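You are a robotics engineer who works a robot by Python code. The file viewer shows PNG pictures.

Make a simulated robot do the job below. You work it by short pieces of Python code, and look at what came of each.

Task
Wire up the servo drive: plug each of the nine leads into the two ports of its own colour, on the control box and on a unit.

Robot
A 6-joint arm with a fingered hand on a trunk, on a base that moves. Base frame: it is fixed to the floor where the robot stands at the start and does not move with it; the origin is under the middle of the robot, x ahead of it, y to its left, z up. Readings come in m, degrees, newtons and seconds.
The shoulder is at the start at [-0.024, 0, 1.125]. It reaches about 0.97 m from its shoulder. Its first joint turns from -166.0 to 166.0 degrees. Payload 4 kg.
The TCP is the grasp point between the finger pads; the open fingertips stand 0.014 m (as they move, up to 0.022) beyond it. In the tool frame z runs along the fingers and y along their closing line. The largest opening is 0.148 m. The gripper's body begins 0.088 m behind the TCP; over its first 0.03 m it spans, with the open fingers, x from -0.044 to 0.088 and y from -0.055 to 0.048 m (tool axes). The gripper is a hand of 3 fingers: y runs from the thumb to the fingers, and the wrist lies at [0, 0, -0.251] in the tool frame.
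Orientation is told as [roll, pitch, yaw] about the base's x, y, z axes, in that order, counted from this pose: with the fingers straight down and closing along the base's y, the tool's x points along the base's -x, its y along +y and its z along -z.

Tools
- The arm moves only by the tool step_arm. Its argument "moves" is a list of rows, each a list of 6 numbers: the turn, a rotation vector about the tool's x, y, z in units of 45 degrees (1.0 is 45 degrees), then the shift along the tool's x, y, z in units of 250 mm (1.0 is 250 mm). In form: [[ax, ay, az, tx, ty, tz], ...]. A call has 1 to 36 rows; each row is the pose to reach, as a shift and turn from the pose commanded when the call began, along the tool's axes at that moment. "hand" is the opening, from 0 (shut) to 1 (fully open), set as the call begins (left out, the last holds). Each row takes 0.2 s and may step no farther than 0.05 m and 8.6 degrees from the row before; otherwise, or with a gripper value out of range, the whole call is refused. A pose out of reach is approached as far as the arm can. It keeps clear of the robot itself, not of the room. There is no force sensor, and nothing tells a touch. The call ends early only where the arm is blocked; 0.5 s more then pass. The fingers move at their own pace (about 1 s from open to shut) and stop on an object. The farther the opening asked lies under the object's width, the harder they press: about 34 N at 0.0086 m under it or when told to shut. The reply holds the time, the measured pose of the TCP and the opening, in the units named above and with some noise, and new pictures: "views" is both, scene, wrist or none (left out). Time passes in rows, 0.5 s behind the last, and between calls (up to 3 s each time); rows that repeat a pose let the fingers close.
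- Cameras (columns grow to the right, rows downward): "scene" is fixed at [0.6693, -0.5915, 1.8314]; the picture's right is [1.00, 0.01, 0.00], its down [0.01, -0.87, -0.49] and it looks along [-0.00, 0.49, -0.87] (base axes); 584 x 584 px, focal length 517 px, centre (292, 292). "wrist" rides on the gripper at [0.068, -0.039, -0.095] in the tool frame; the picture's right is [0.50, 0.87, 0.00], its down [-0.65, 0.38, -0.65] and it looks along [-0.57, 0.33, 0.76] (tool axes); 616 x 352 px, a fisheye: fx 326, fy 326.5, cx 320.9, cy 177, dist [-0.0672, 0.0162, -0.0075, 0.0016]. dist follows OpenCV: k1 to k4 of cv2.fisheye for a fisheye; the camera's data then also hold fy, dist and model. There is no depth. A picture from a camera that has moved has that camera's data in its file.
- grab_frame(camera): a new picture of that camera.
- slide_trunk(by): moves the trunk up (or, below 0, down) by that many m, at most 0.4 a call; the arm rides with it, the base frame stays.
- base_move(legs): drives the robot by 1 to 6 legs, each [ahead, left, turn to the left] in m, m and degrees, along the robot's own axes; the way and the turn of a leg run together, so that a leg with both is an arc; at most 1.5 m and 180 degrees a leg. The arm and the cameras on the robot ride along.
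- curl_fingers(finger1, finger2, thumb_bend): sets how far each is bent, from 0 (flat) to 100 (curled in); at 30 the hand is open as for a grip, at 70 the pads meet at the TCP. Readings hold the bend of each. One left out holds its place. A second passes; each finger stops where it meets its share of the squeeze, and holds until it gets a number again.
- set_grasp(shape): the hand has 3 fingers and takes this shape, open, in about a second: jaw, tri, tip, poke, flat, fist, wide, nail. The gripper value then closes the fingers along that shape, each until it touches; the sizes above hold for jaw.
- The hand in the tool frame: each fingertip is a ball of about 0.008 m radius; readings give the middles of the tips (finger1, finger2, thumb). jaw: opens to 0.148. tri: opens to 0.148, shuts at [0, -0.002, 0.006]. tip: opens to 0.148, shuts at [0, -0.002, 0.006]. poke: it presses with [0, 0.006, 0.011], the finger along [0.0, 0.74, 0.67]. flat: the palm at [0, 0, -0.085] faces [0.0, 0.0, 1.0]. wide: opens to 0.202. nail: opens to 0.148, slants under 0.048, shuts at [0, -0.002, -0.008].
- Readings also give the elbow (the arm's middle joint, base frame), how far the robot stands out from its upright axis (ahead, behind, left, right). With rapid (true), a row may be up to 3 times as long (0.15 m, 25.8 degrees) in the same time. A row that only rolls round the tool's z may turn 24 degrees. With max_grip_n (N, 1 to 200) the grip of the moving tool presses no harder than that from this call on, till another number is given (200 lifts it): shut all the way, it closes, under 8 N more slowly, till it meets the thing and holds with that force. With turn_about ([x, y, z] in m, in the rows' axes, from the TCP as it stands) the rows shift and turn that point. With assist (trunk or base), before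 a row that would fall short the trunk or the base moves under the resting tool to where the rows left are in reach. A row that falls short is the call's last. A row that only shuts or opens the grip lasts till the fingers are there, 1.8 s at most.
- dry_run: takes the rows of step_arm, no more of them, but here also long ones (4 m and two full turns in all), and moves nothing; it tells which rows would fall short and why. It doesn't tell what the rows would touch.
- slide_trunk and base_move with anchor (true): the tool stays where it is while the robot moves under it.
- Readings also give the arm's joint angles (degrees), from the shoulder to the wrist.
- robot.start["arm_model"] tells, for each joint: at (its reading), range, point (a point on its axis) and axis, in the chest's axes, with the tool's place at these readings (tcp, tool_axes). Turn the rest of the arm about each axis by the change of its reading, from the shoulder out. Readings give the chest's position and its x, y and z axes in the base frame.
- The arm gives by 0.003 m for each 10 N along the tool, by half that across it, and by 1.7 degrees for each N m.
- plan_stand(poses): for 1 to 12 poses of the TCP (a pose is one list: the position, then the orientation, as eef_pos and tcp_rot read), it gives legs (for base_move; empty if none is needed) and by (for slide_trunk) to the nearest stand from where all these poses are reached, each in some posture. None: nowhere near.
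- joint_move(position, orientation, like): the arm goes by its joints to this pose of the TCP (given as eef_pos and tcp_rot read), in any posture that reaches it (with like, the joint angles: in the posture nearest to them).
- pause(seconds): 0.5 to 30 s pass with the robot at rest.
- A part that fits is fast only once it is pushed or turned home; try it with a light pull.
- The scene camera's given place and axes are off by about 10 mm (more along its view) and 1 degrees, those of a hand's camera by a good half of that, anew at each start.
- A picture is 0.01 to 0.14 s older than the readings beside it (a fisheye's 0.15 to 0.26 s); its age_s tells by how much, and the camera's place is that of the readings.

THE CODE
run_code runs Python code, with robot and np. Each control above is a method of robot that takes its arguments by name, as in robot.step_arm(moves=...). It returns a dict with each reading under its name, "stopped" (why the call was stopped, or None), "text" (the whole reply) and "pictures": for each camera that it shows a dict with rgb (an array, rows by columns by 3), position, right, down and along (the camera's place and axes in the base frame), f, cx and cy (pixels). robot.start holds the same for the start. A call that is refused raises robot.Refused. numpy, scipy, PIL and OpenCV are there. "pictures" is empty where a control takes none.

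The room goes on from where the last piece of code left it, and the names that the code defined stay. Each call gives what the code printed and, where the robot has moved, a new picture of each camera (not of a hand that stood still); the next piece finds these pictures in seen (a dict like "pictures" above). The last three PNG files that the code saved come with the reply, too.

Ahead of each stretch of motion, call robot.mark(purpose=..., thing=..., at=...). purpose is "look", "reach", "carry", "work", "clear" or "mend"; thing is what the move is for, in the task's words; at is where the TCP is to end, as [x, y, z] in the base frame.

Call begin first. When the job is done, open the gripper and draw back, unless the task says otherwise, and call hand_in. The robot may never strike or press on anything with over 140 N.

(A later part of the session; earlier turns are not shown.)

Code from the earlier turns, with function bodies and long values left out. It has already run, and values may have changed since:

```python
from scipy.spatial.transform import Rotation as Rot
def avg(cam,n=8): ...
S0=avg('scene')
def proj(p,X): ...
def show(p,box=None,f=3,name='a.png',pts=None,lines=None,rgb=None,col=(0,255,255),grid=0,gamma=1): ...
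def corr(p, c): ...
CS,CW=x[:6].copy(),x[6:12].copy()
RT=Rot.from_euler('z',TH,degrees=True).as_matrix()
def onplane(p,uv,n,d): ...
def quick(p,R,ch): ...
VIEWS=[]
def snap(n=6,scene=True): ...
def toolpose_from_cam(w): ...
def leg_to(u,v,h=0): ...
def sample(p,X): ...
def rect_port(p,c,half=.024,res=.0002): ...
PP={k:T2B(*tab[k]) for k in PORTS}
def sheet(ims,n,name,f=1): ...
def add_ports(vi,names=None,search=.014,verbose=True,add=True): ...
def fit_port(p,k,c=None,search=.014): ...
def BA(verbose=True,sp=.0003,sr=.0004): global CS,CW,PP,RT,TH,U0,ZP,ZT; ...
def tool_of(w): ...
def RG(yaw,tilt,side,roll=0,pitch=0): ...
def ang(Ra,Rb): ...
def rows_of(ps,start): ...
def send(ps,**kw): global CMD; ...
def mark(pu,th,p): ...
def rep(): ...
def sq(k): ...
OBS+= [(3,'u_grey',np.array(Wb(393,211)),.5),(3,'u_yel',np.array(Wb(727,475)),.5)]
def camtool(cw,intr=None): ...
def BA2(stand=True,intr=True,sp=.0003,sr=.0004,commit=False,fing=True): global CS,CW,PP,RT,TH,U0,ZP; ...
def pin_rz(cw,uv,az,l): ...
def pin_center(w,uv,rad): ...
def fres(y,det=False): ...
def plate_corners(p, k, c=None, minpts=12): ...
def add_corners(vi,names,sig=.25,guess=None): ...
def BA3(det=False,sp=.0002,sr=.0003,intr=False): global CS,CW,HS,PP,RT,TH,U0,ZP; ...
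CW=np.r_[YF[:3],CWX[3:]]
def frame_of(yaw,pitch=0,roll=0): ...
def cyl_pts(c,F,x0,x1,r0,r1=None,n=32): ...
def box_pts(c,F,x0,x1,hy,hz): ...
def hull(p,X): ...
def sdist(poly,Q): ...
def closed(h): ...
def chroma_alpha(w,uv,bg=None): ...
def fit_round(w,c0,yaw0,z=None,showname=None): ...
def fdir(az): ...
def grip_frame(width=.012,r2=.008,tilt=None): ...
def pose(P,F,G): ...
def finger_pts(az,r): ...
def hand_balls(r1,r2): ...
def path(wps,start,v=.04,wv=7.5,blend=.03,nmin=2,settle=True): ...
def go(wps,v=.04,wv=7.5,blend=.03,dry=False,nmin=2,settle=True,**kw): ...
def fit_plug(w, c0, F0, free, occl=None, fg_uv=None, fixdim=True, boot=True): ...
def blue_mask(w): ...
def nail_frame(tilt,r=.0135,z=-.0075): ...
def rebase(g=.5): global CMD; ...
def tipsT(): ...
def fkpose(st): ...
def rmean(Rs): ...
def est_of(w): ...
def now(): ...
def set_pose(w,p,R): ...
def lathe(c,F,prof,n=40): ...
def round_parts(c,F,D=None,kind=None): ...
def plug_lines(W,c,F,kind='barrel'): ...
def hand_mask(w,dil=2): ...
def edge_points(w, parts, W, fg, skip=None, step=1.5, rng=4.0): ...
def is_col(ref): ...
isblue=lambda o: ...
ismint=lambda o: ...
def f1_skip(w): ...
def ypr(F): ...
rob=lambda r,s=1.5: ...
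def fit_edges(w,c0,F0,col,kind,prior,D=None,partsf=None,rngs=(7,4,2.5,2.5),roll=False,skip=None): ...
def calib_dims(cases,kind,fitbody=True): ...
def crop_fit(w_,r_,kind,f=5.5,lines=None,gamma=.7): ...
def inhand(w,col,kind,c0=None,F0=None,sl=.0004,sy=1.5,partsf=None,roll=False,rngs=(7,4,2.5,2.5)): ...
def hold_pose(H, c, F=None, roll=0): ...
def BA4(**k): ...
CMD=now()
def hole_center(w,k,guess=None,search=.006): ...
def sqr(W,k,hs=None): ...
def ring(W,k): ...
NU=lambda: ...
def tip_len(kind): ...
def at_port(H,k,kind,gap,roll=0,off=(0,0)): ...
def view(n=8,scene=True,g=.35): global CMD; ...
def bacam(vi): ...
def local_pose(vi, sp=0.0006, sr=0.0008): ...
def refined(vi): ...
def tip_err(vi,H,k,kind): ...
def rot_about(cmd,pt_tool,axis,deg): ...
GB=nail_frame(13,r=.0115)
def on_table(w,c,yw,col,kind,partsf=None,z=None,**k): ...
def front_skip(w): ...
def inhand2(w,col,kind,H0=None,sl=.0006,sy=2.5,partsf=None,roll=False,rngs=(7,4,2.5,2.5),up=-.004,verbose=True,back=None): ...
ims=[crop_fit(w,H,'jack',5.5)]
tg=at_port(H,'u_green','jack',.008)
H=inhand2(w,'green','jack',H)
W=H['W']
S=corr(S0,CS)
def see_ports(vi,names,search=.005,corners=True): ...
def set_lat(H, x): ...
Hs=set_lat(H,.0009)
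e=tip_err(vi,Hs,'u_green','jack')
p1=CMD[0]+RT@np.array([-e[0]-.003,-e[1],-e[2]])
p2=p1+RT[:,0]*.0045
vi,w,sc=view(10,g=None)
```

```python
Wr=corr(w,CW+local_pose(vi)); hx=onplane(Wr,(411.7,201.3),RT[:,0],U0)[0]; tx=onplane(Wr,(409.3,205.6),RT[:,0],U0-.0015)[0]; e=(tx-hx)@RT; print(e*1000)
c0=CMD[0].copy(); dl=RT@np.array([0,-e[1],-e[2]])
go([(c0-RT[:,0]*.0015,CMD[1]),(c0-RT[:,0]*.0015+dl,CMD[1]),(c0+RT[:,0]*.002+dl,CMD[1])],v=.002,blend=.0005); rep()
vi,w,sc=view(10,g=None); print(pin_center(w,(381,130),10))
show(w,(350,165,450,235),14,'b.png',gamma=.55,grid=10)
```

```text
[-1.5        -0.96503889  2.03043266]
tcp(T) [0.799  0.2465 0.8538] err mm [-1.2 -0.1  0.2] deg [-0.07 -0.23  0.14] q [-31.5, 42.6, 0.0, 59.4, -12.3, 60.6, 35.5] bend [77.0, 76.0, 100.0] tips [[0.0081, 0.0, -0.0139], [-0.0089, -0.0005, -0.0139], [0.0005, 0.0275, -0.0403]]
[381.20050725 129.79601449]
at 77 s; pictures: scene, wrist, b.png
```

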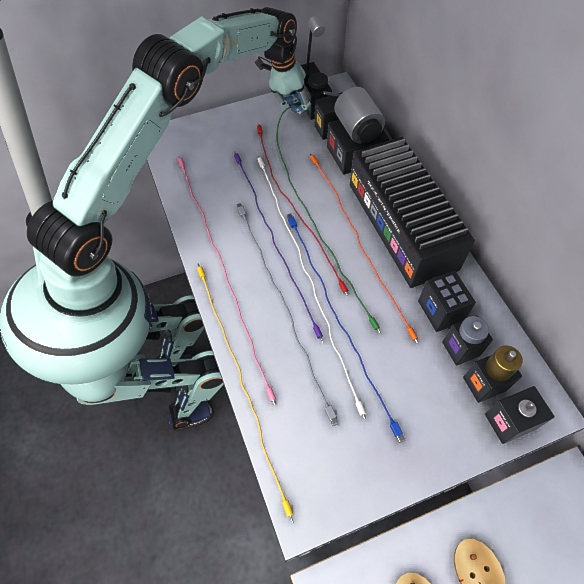

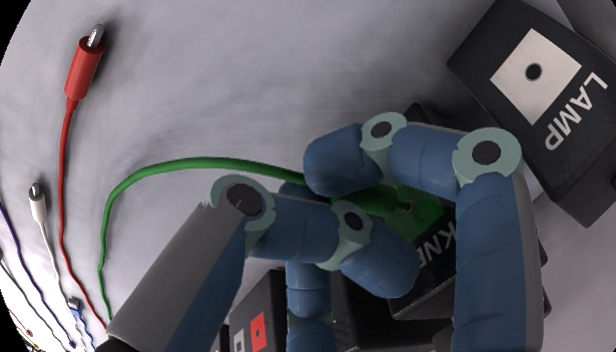

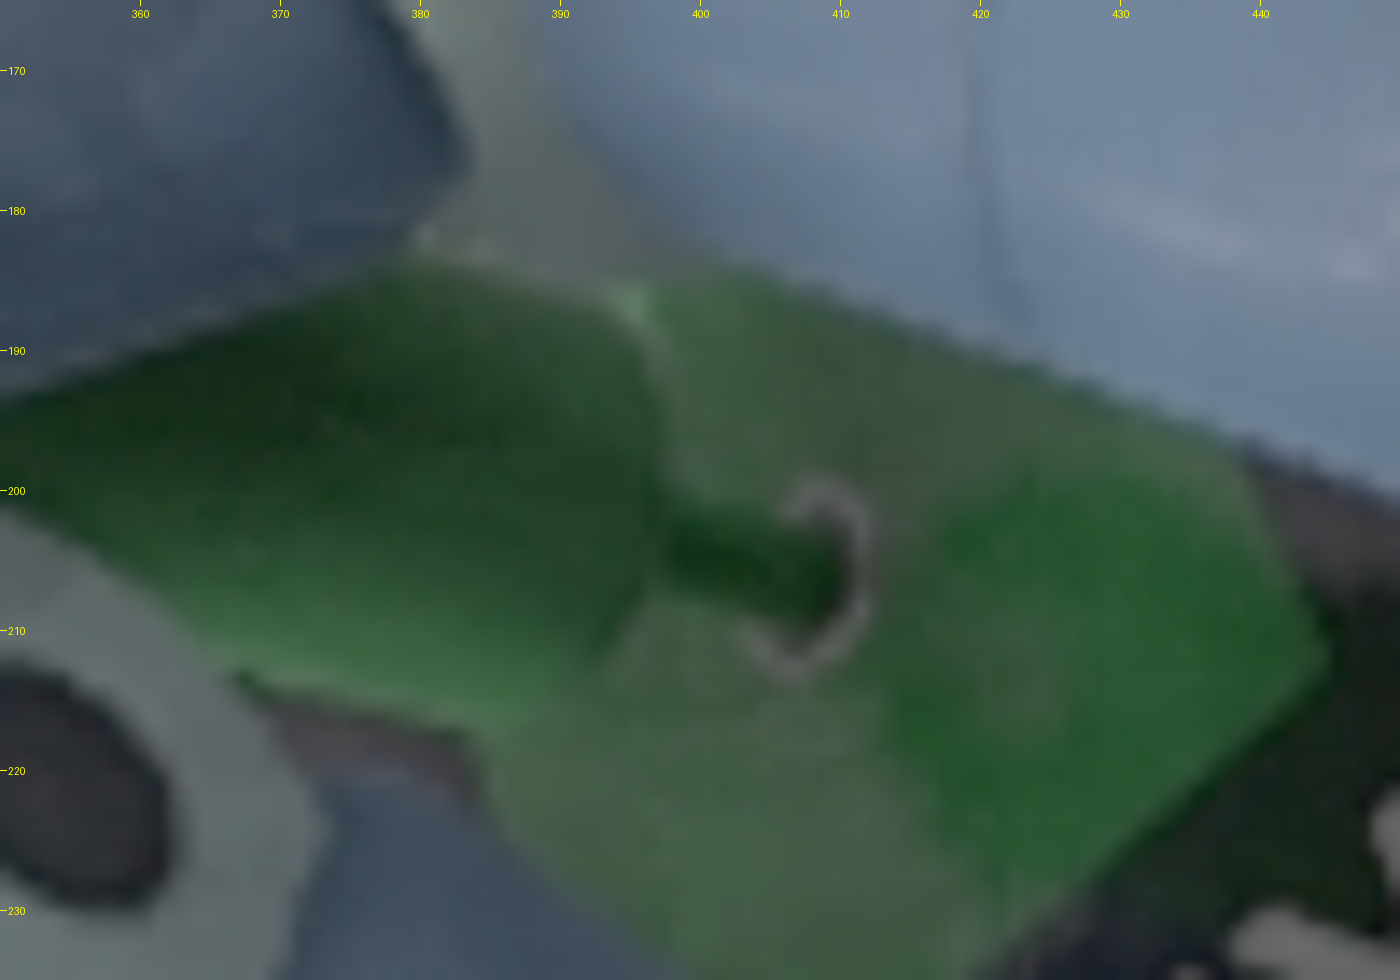

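```python
go([(CMD[0]+RT[:,0]*.008,CMD[1])],v=.003); rep()
vi,w,sc=view(10,g=None); print(pin_center(w,(378,130),10))
show(w,(330,155,450,235),12,'b.png',gamma=.55,grid=10)
```

```text
tcp(T) [0.8056 0.247  0.8535] err mm [-2.5  0.5 -0.2] deg [-0.02 -0.19  0.06] q [-31.2, 44.0, 0.0, 56.8, -12.1, 61.8, 34.9] bend [77.0, 77.0, 100.0] tips [[0.0083, -0.0006, -0.0141], [-0.0106, -0.001, -0.0142], [0.0005, 0.0275, -0.0403]]
[378.90567068 128.46759357]
at 79 s; pictures: scene, wrist, b.png
```

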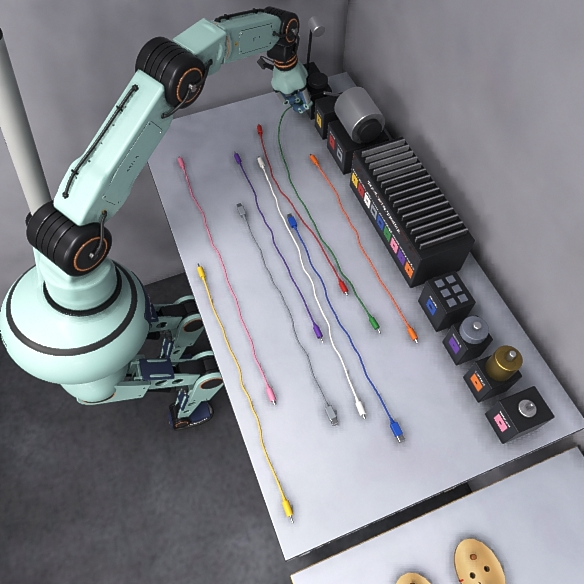

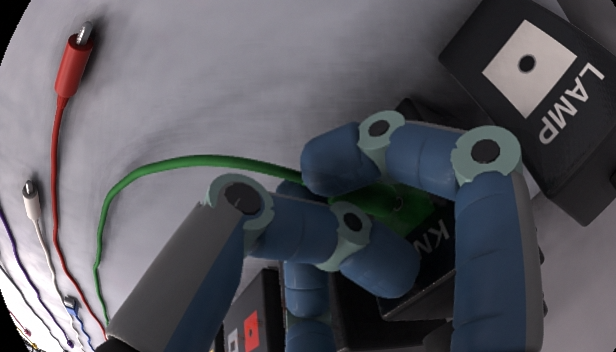

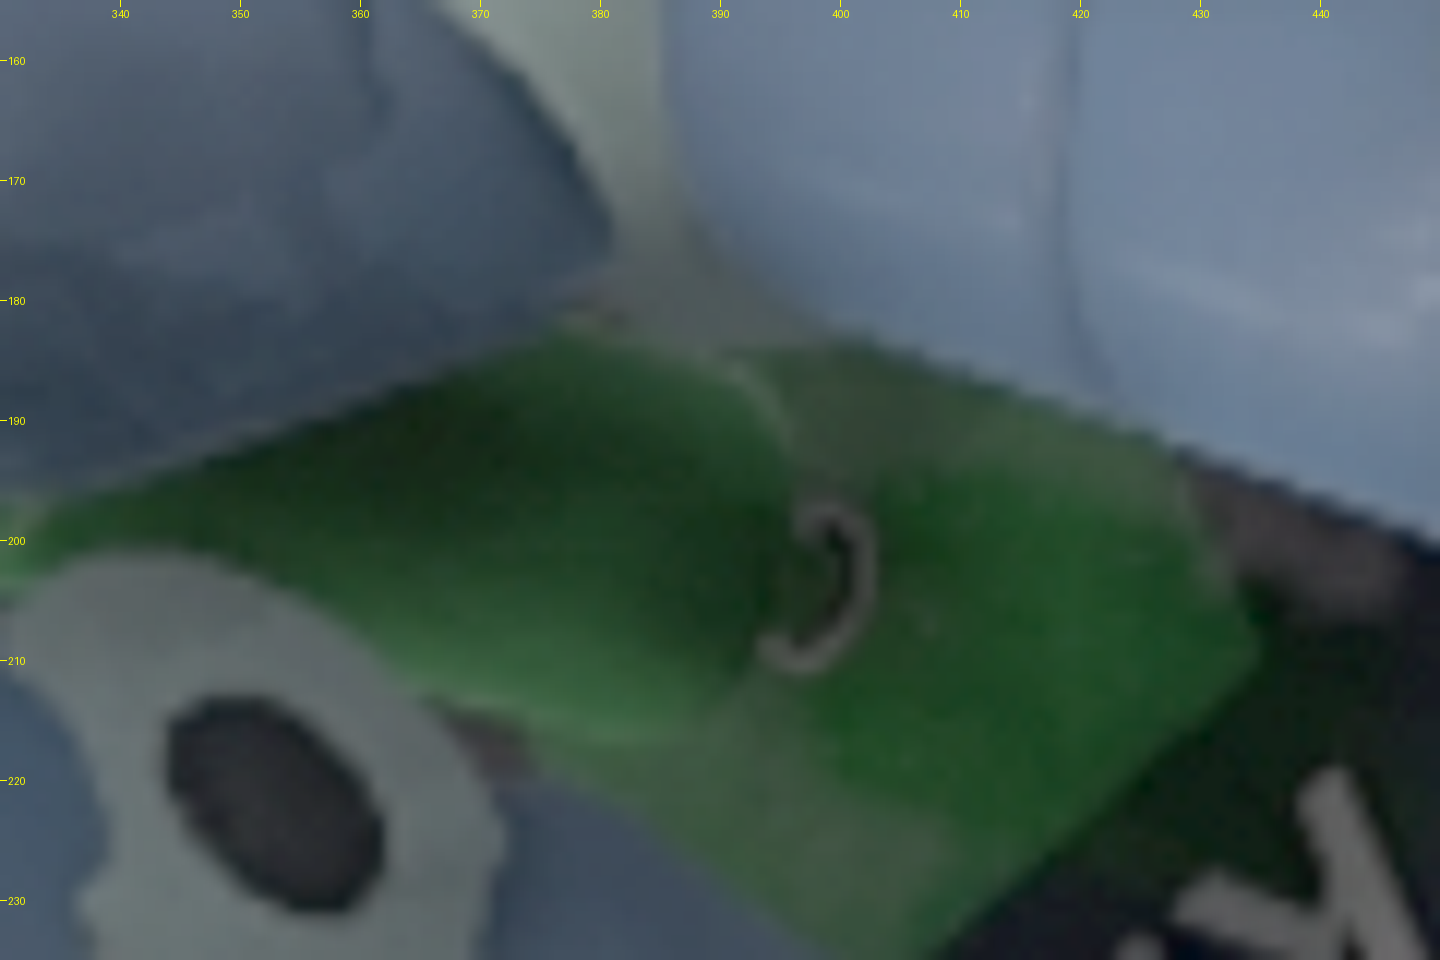

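```python
go([(CMD[0]+RT[:,0]*.010,CMD[1])],v=.003); rep()
vi,w,sc=view(10,g=None); print(pin_center(w,(376,128),10))
see_ports(vi,['u_white']); d=local_pose(vi,sp=.002); Wr=corr(w,CW+d); print('hand - cmd',((tool_of(corr(w,d))[0]-CMD[0])@RT*1000).round(1))
show(w,(310,145,450,235),11,'b.png',gamma=.5,grid=10,lines=plug_lines(Wr,PP['u_green']-RT[:,0]*.013,frame_of(0),'jack')[:1]+[sqr(Wr,'u_green')])
```

```text
tcp(T) [0.8148 0.2478 0.854 ] err mm [-3.4  1.2  0.4] deg [-0.1  -0.5   0.04] q [-30.9, 45.5, 0.0, 53.7, -12.0, 63.1, 34.3] bend [78.0, 77.0, 100.0] tips [[0.0081, -0.0031, -0.0144], [-0.0094, -0.0025, -0.0153], [0.0001, 0.0248, -0.0451]]
[372.44675609 125.20056988]
['u_white+ 0.84 [ 1.2 -1.5]']
hand - cmd [-2.3  0.3  0.6]
at 80 s; pictures: scene, wrist, b.png
```

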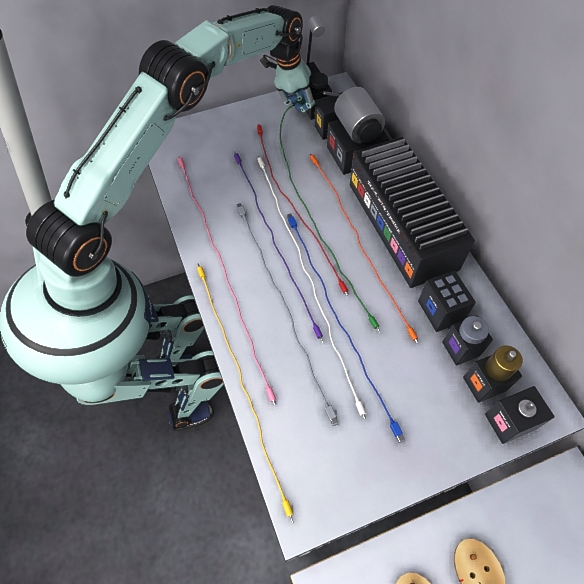

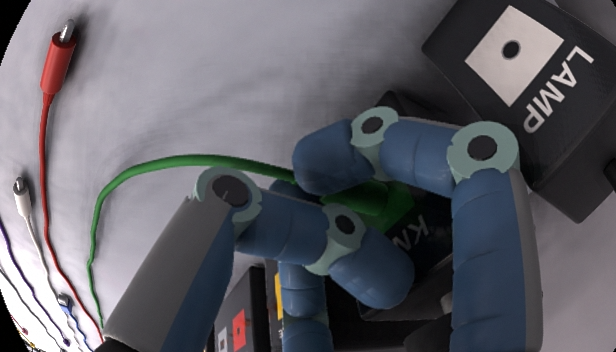

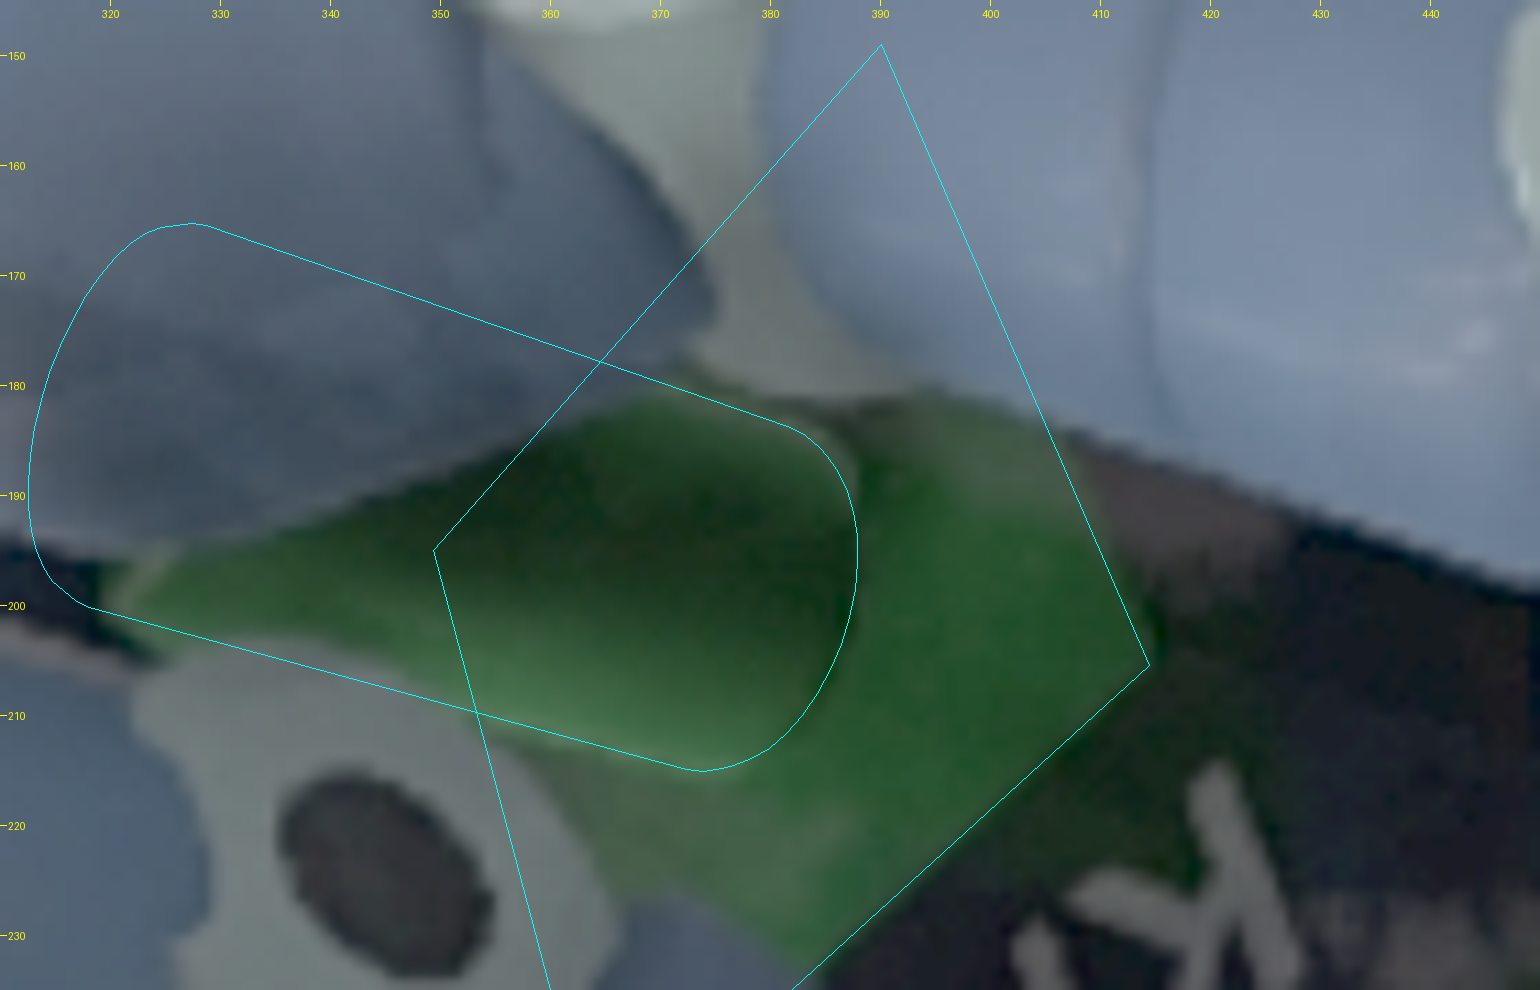

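```python
mark('work','green lead, left plug',CMD[0]-RT[:,0]*.008)
go([(CMD[0]-RT[:,0]*.0085,CMD[1])],v=.004); rep()
vi,w,sc=view(10,g=None); print(pin_center(w,(383,131),10))
see_ports(vi,['u_white']); d=local_pose(vi,sp=.002); Wr=corr(w,CW+d); print('hand - cmd',((tool_of(corr(w,d))[0]-CMD[0])@RT*1000).round(1))
show(w,(310,145,450,235),11,'b.png',gamma=.5,grid=10,lines=plug_lines(Wr,PP['u_green']-RT[:,0]*.013,frame_of(0),'jack')[:1]+[sqr(Wr,'u_green')])
```

```text
tcp(T) [0.8103 0.2464 0.8543] err mm [ 0.7 -0.1  0.6] deg [-0.16 -0.02 -0.15] q [-31.0, 44.8, 0.0, 55.0, -11.8, 62.9, 34.5] bend [76.0, 76.0, 100.0] tips [[0.0085, -0.0003, -0.0139], [-0.0079, -0.0002, -0.0121], [0.0, 0.0274, -0.0408]]
[381.42064634 126.96413851]
['u_white+ 0.84 [ 0.4 -1.5]']
hand - cmd [ 1.8 -0.3  0.8]
at 82 s; pictures: scene, wrist, b.png
```

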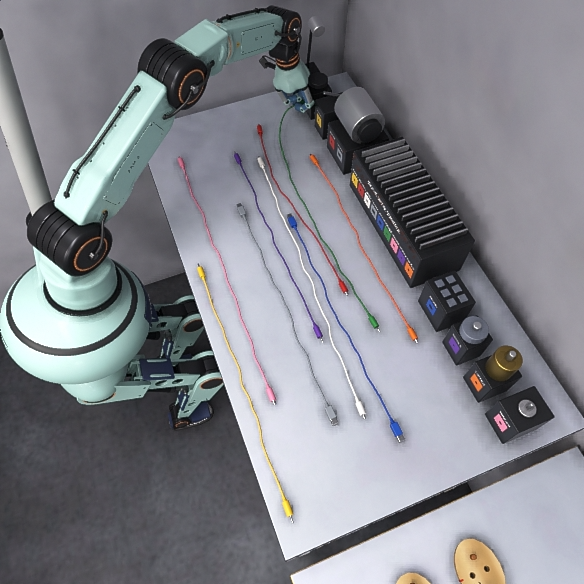

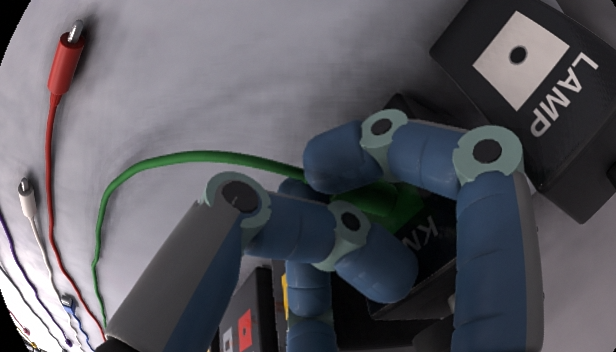

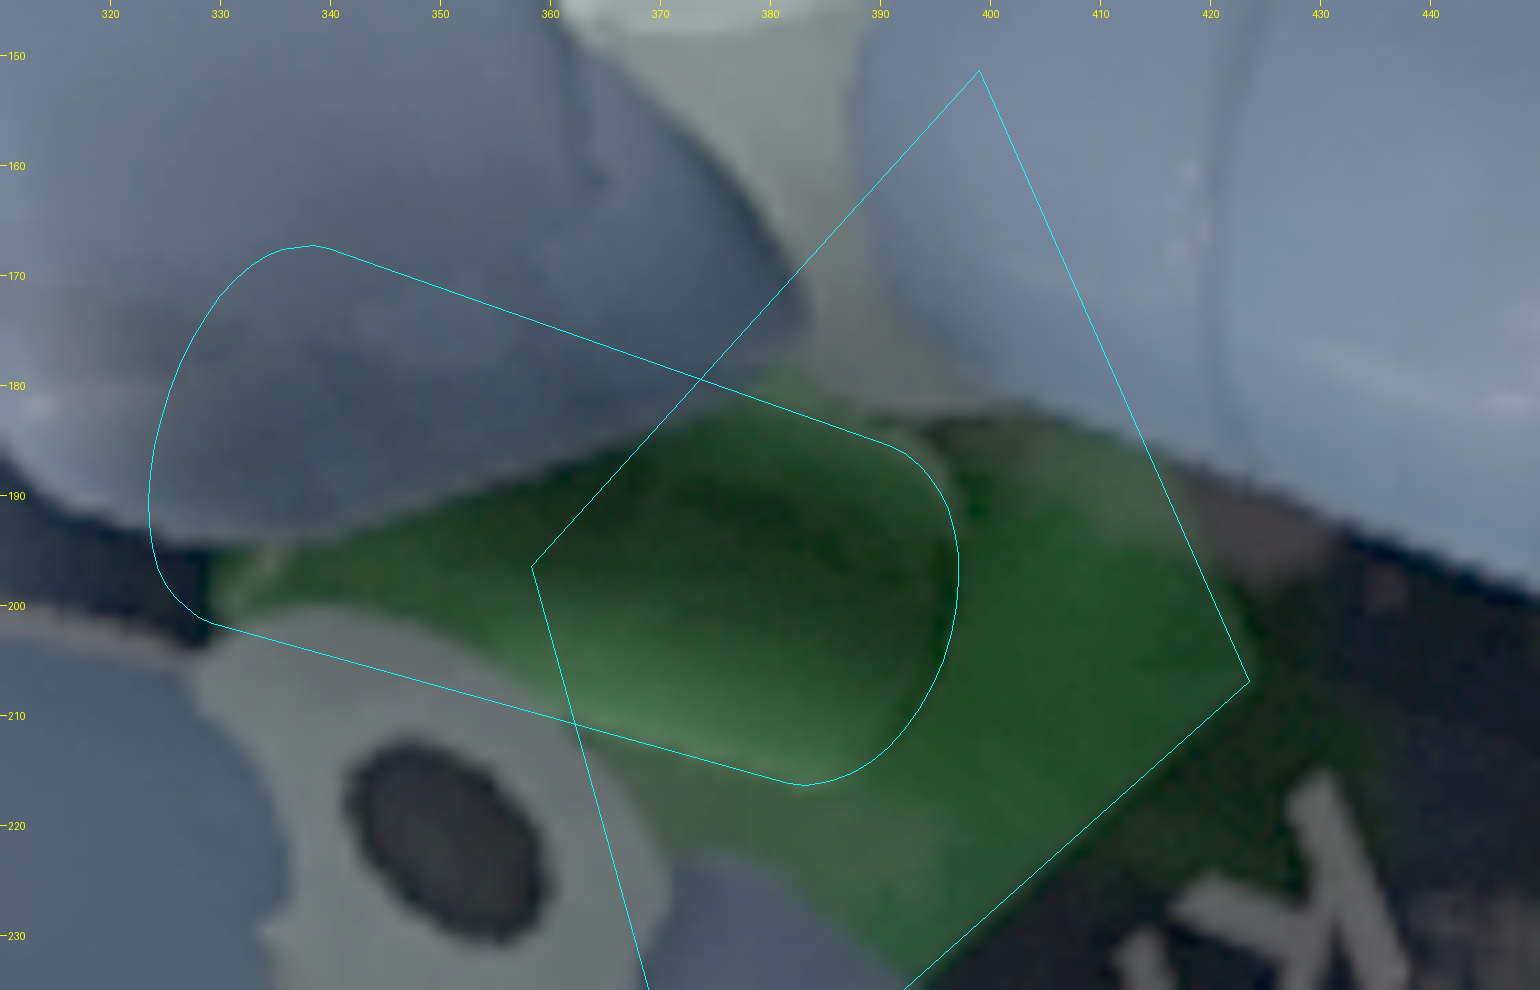

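```python
go([(CMD[0]-RT[:,0]*.0028,CMD[1])],v=.003); rep()
vi,w,sc=view(10,g=None); print(pin_center(w,(385,129),10))
see_ports(vi,['u_white']); d=local_pose(vi,sp=.002); Wr=corr(w,CW+d); print('hand - cmd',((tool_of(corr(w,d))[0]-CMD[0])@RT*1000).round(1))
show(w,(310,145,450,235),11,'b.png',gamma=.5,grid=10,lines=plug_lines(Wr,PP['u_green']-RT[:,0]*.013,frame_of(0),'jack')[:1]+[sqr(Wr,'u_green')])
```

```text
tcp(T) [0.8074 0.2468 0.8538] err mm [0.6 0.2 0.2] deg [-0.08 -0.   -0.07] q [-31.1, 44.3, 0.0, 56.0, -11.9, 62.4, 34.7] bend [76.0, 76.0, 100.0] tips [[0.0083, 0.0007, -0.0131], [-0.0075, 0.002, -0.0116], [0.0001, 0.0285, -0.04]]
[385.33190914 128.53288417]
['u_white+ 0.83 [ 1.1 -3. ]']
hand - cmd [ 2.7 -0.5  1.1]
at 83 s; pictures: scene, wrist, b.png
```

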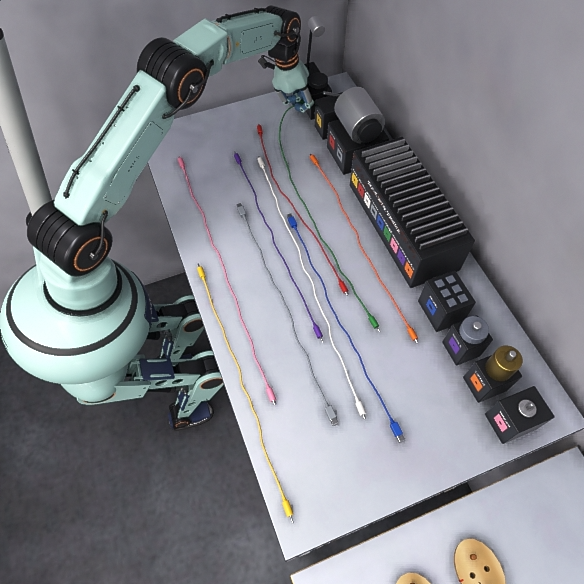

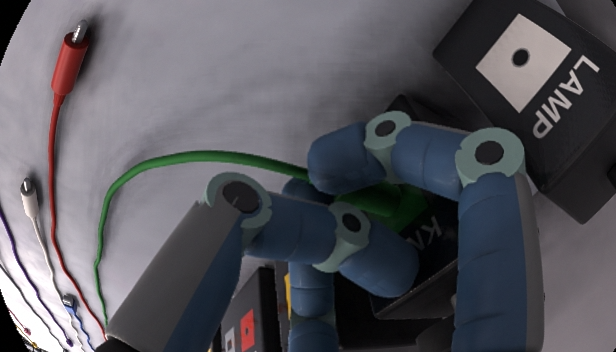

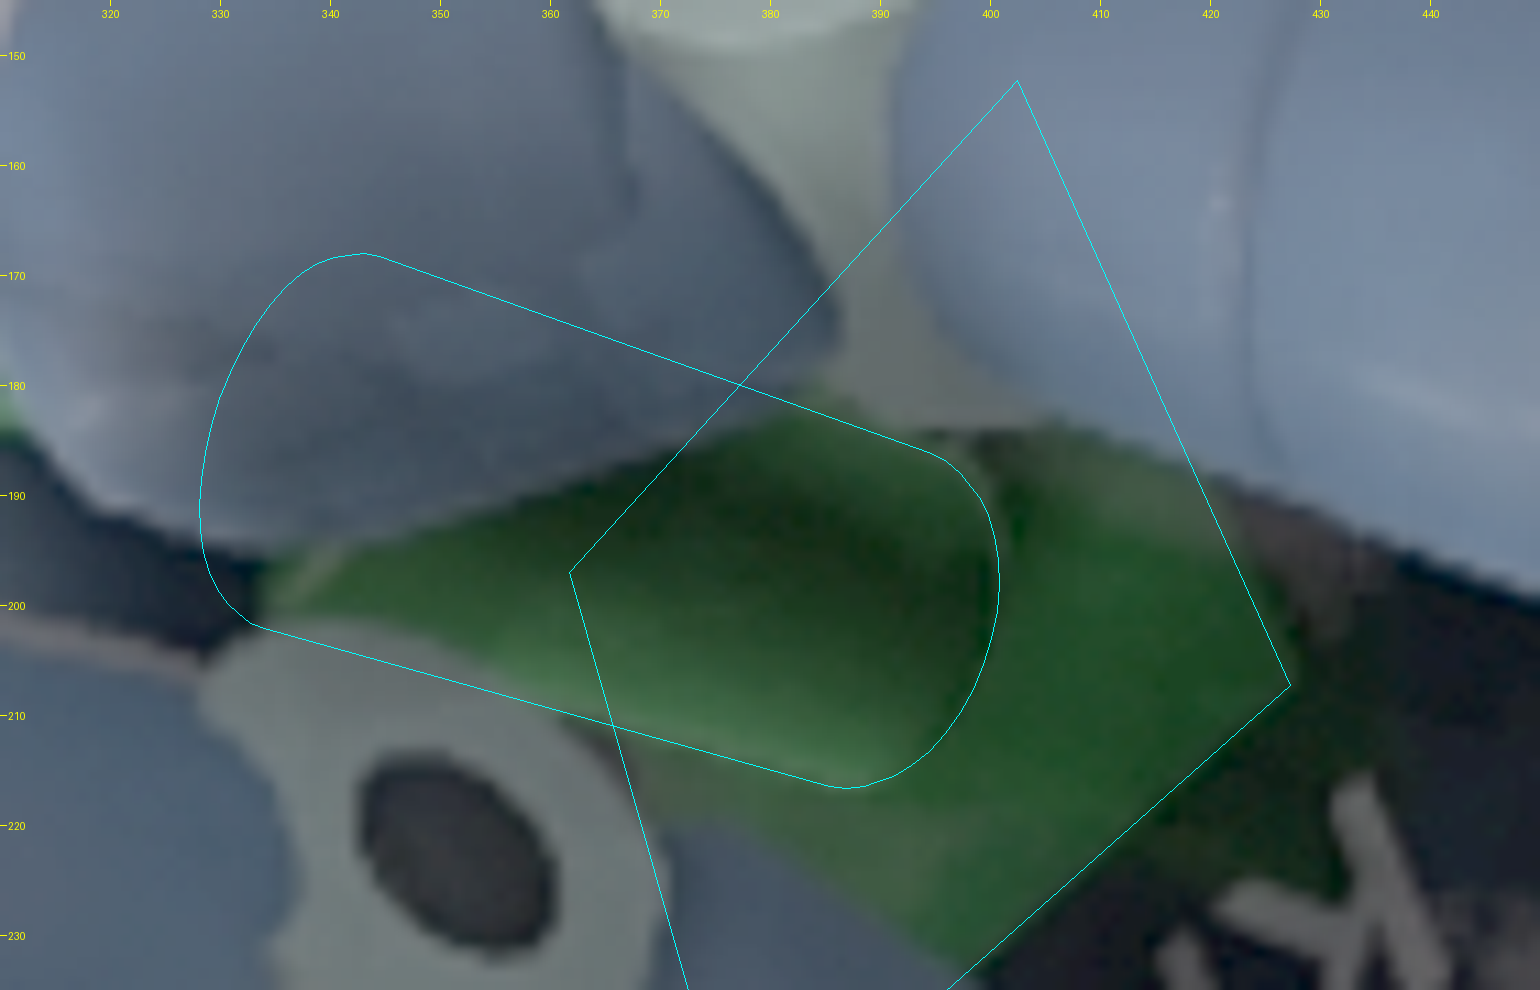

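```python
mark('clear','green lead, left plug',CMD[0]-RT[:,0]*.012)
c0=CMD[0].copy()
send([(c0-RT[:,0]*d,CMD[1]) for d in(0,.001,.003,.005,.007,.008)],max_grip_n=2); rep()
vi,w,sc=view(10,g=None); print(pin_center(w,(390,129),10))
see_ports(vi,['u_white']); d=local_pose(vi,sp=.002); Wr=corr(w,CW+d); print('hand - cmd',((tool_of(corr(w,d))[0]-CMD[0])@RT*1000).round(1))
show(w,(290,125,460,245),9,'b.png',gamma=.5,grid=10,lines=plug_lines(Wr,PP['u_green']-RT[:,0]*.013,frame_of(0),'jack')[:1]+[sqr(Wr,'u_green')])
```

```text
tcp(T) [0.799  0.2464 0.8542] err mm [ 0.1 -0.2  0.5] deg [-0.18 -0.01 -0.03] q [-31.5, 42.7, 0.0, 59.1, -12.2, 61.0, 35.5] bend [76.0, 75.0, 99.0] tips [[0.0081, 0.0031, -0.0134], [-0.008, 0.0051, -0.0103], [-0.0003, 0.0258, -0.0389]]
[387.97442686 130.97944302]
['u_white+ 0.84 [ 1.2 -1.5]']
hand - cmd [ 1.4 -1.1  0.8]
at 85 s; pictures: scene, wrist, b.png
```

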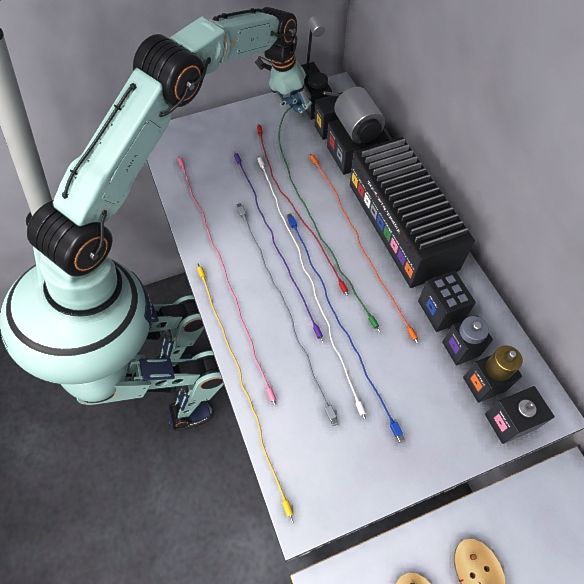

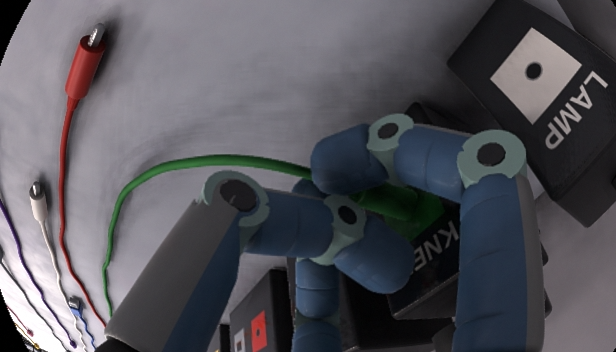

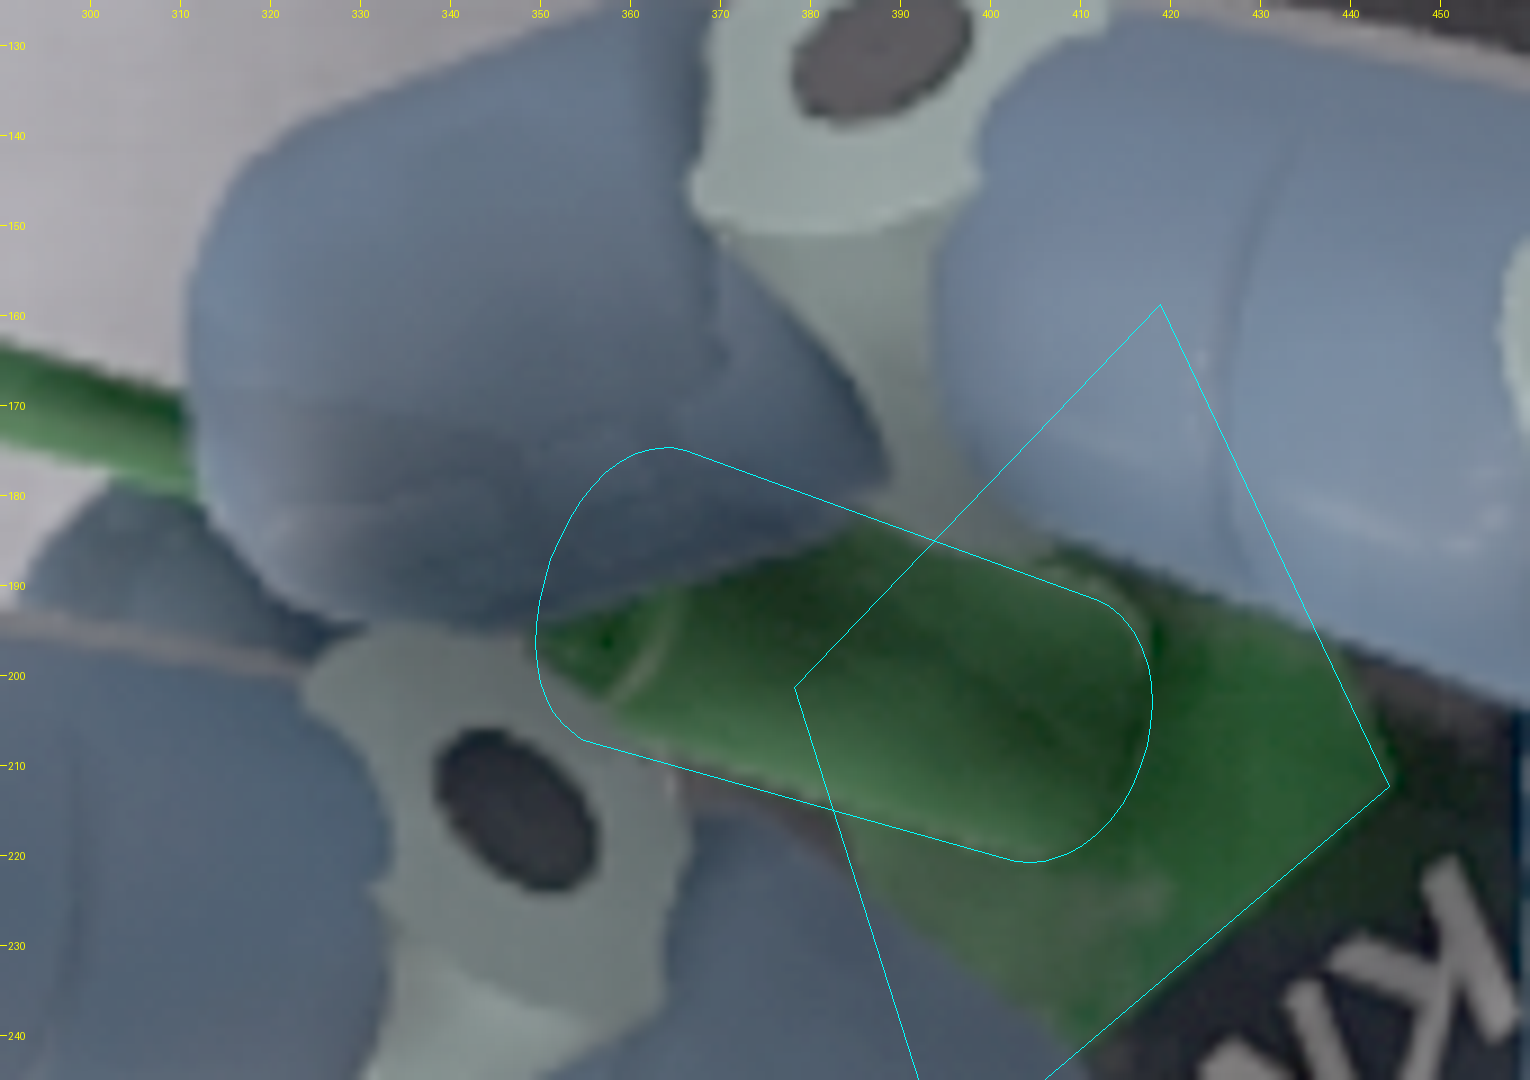

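```python
import inspect, time
w=avg('wrist',6); sc=avg('scene',6)
show(sc,None,2,'a.png'); show(w,None,2,'b.png',gamma=.8)
```

```text
at 85 s; pictures: a.png, b.png
```

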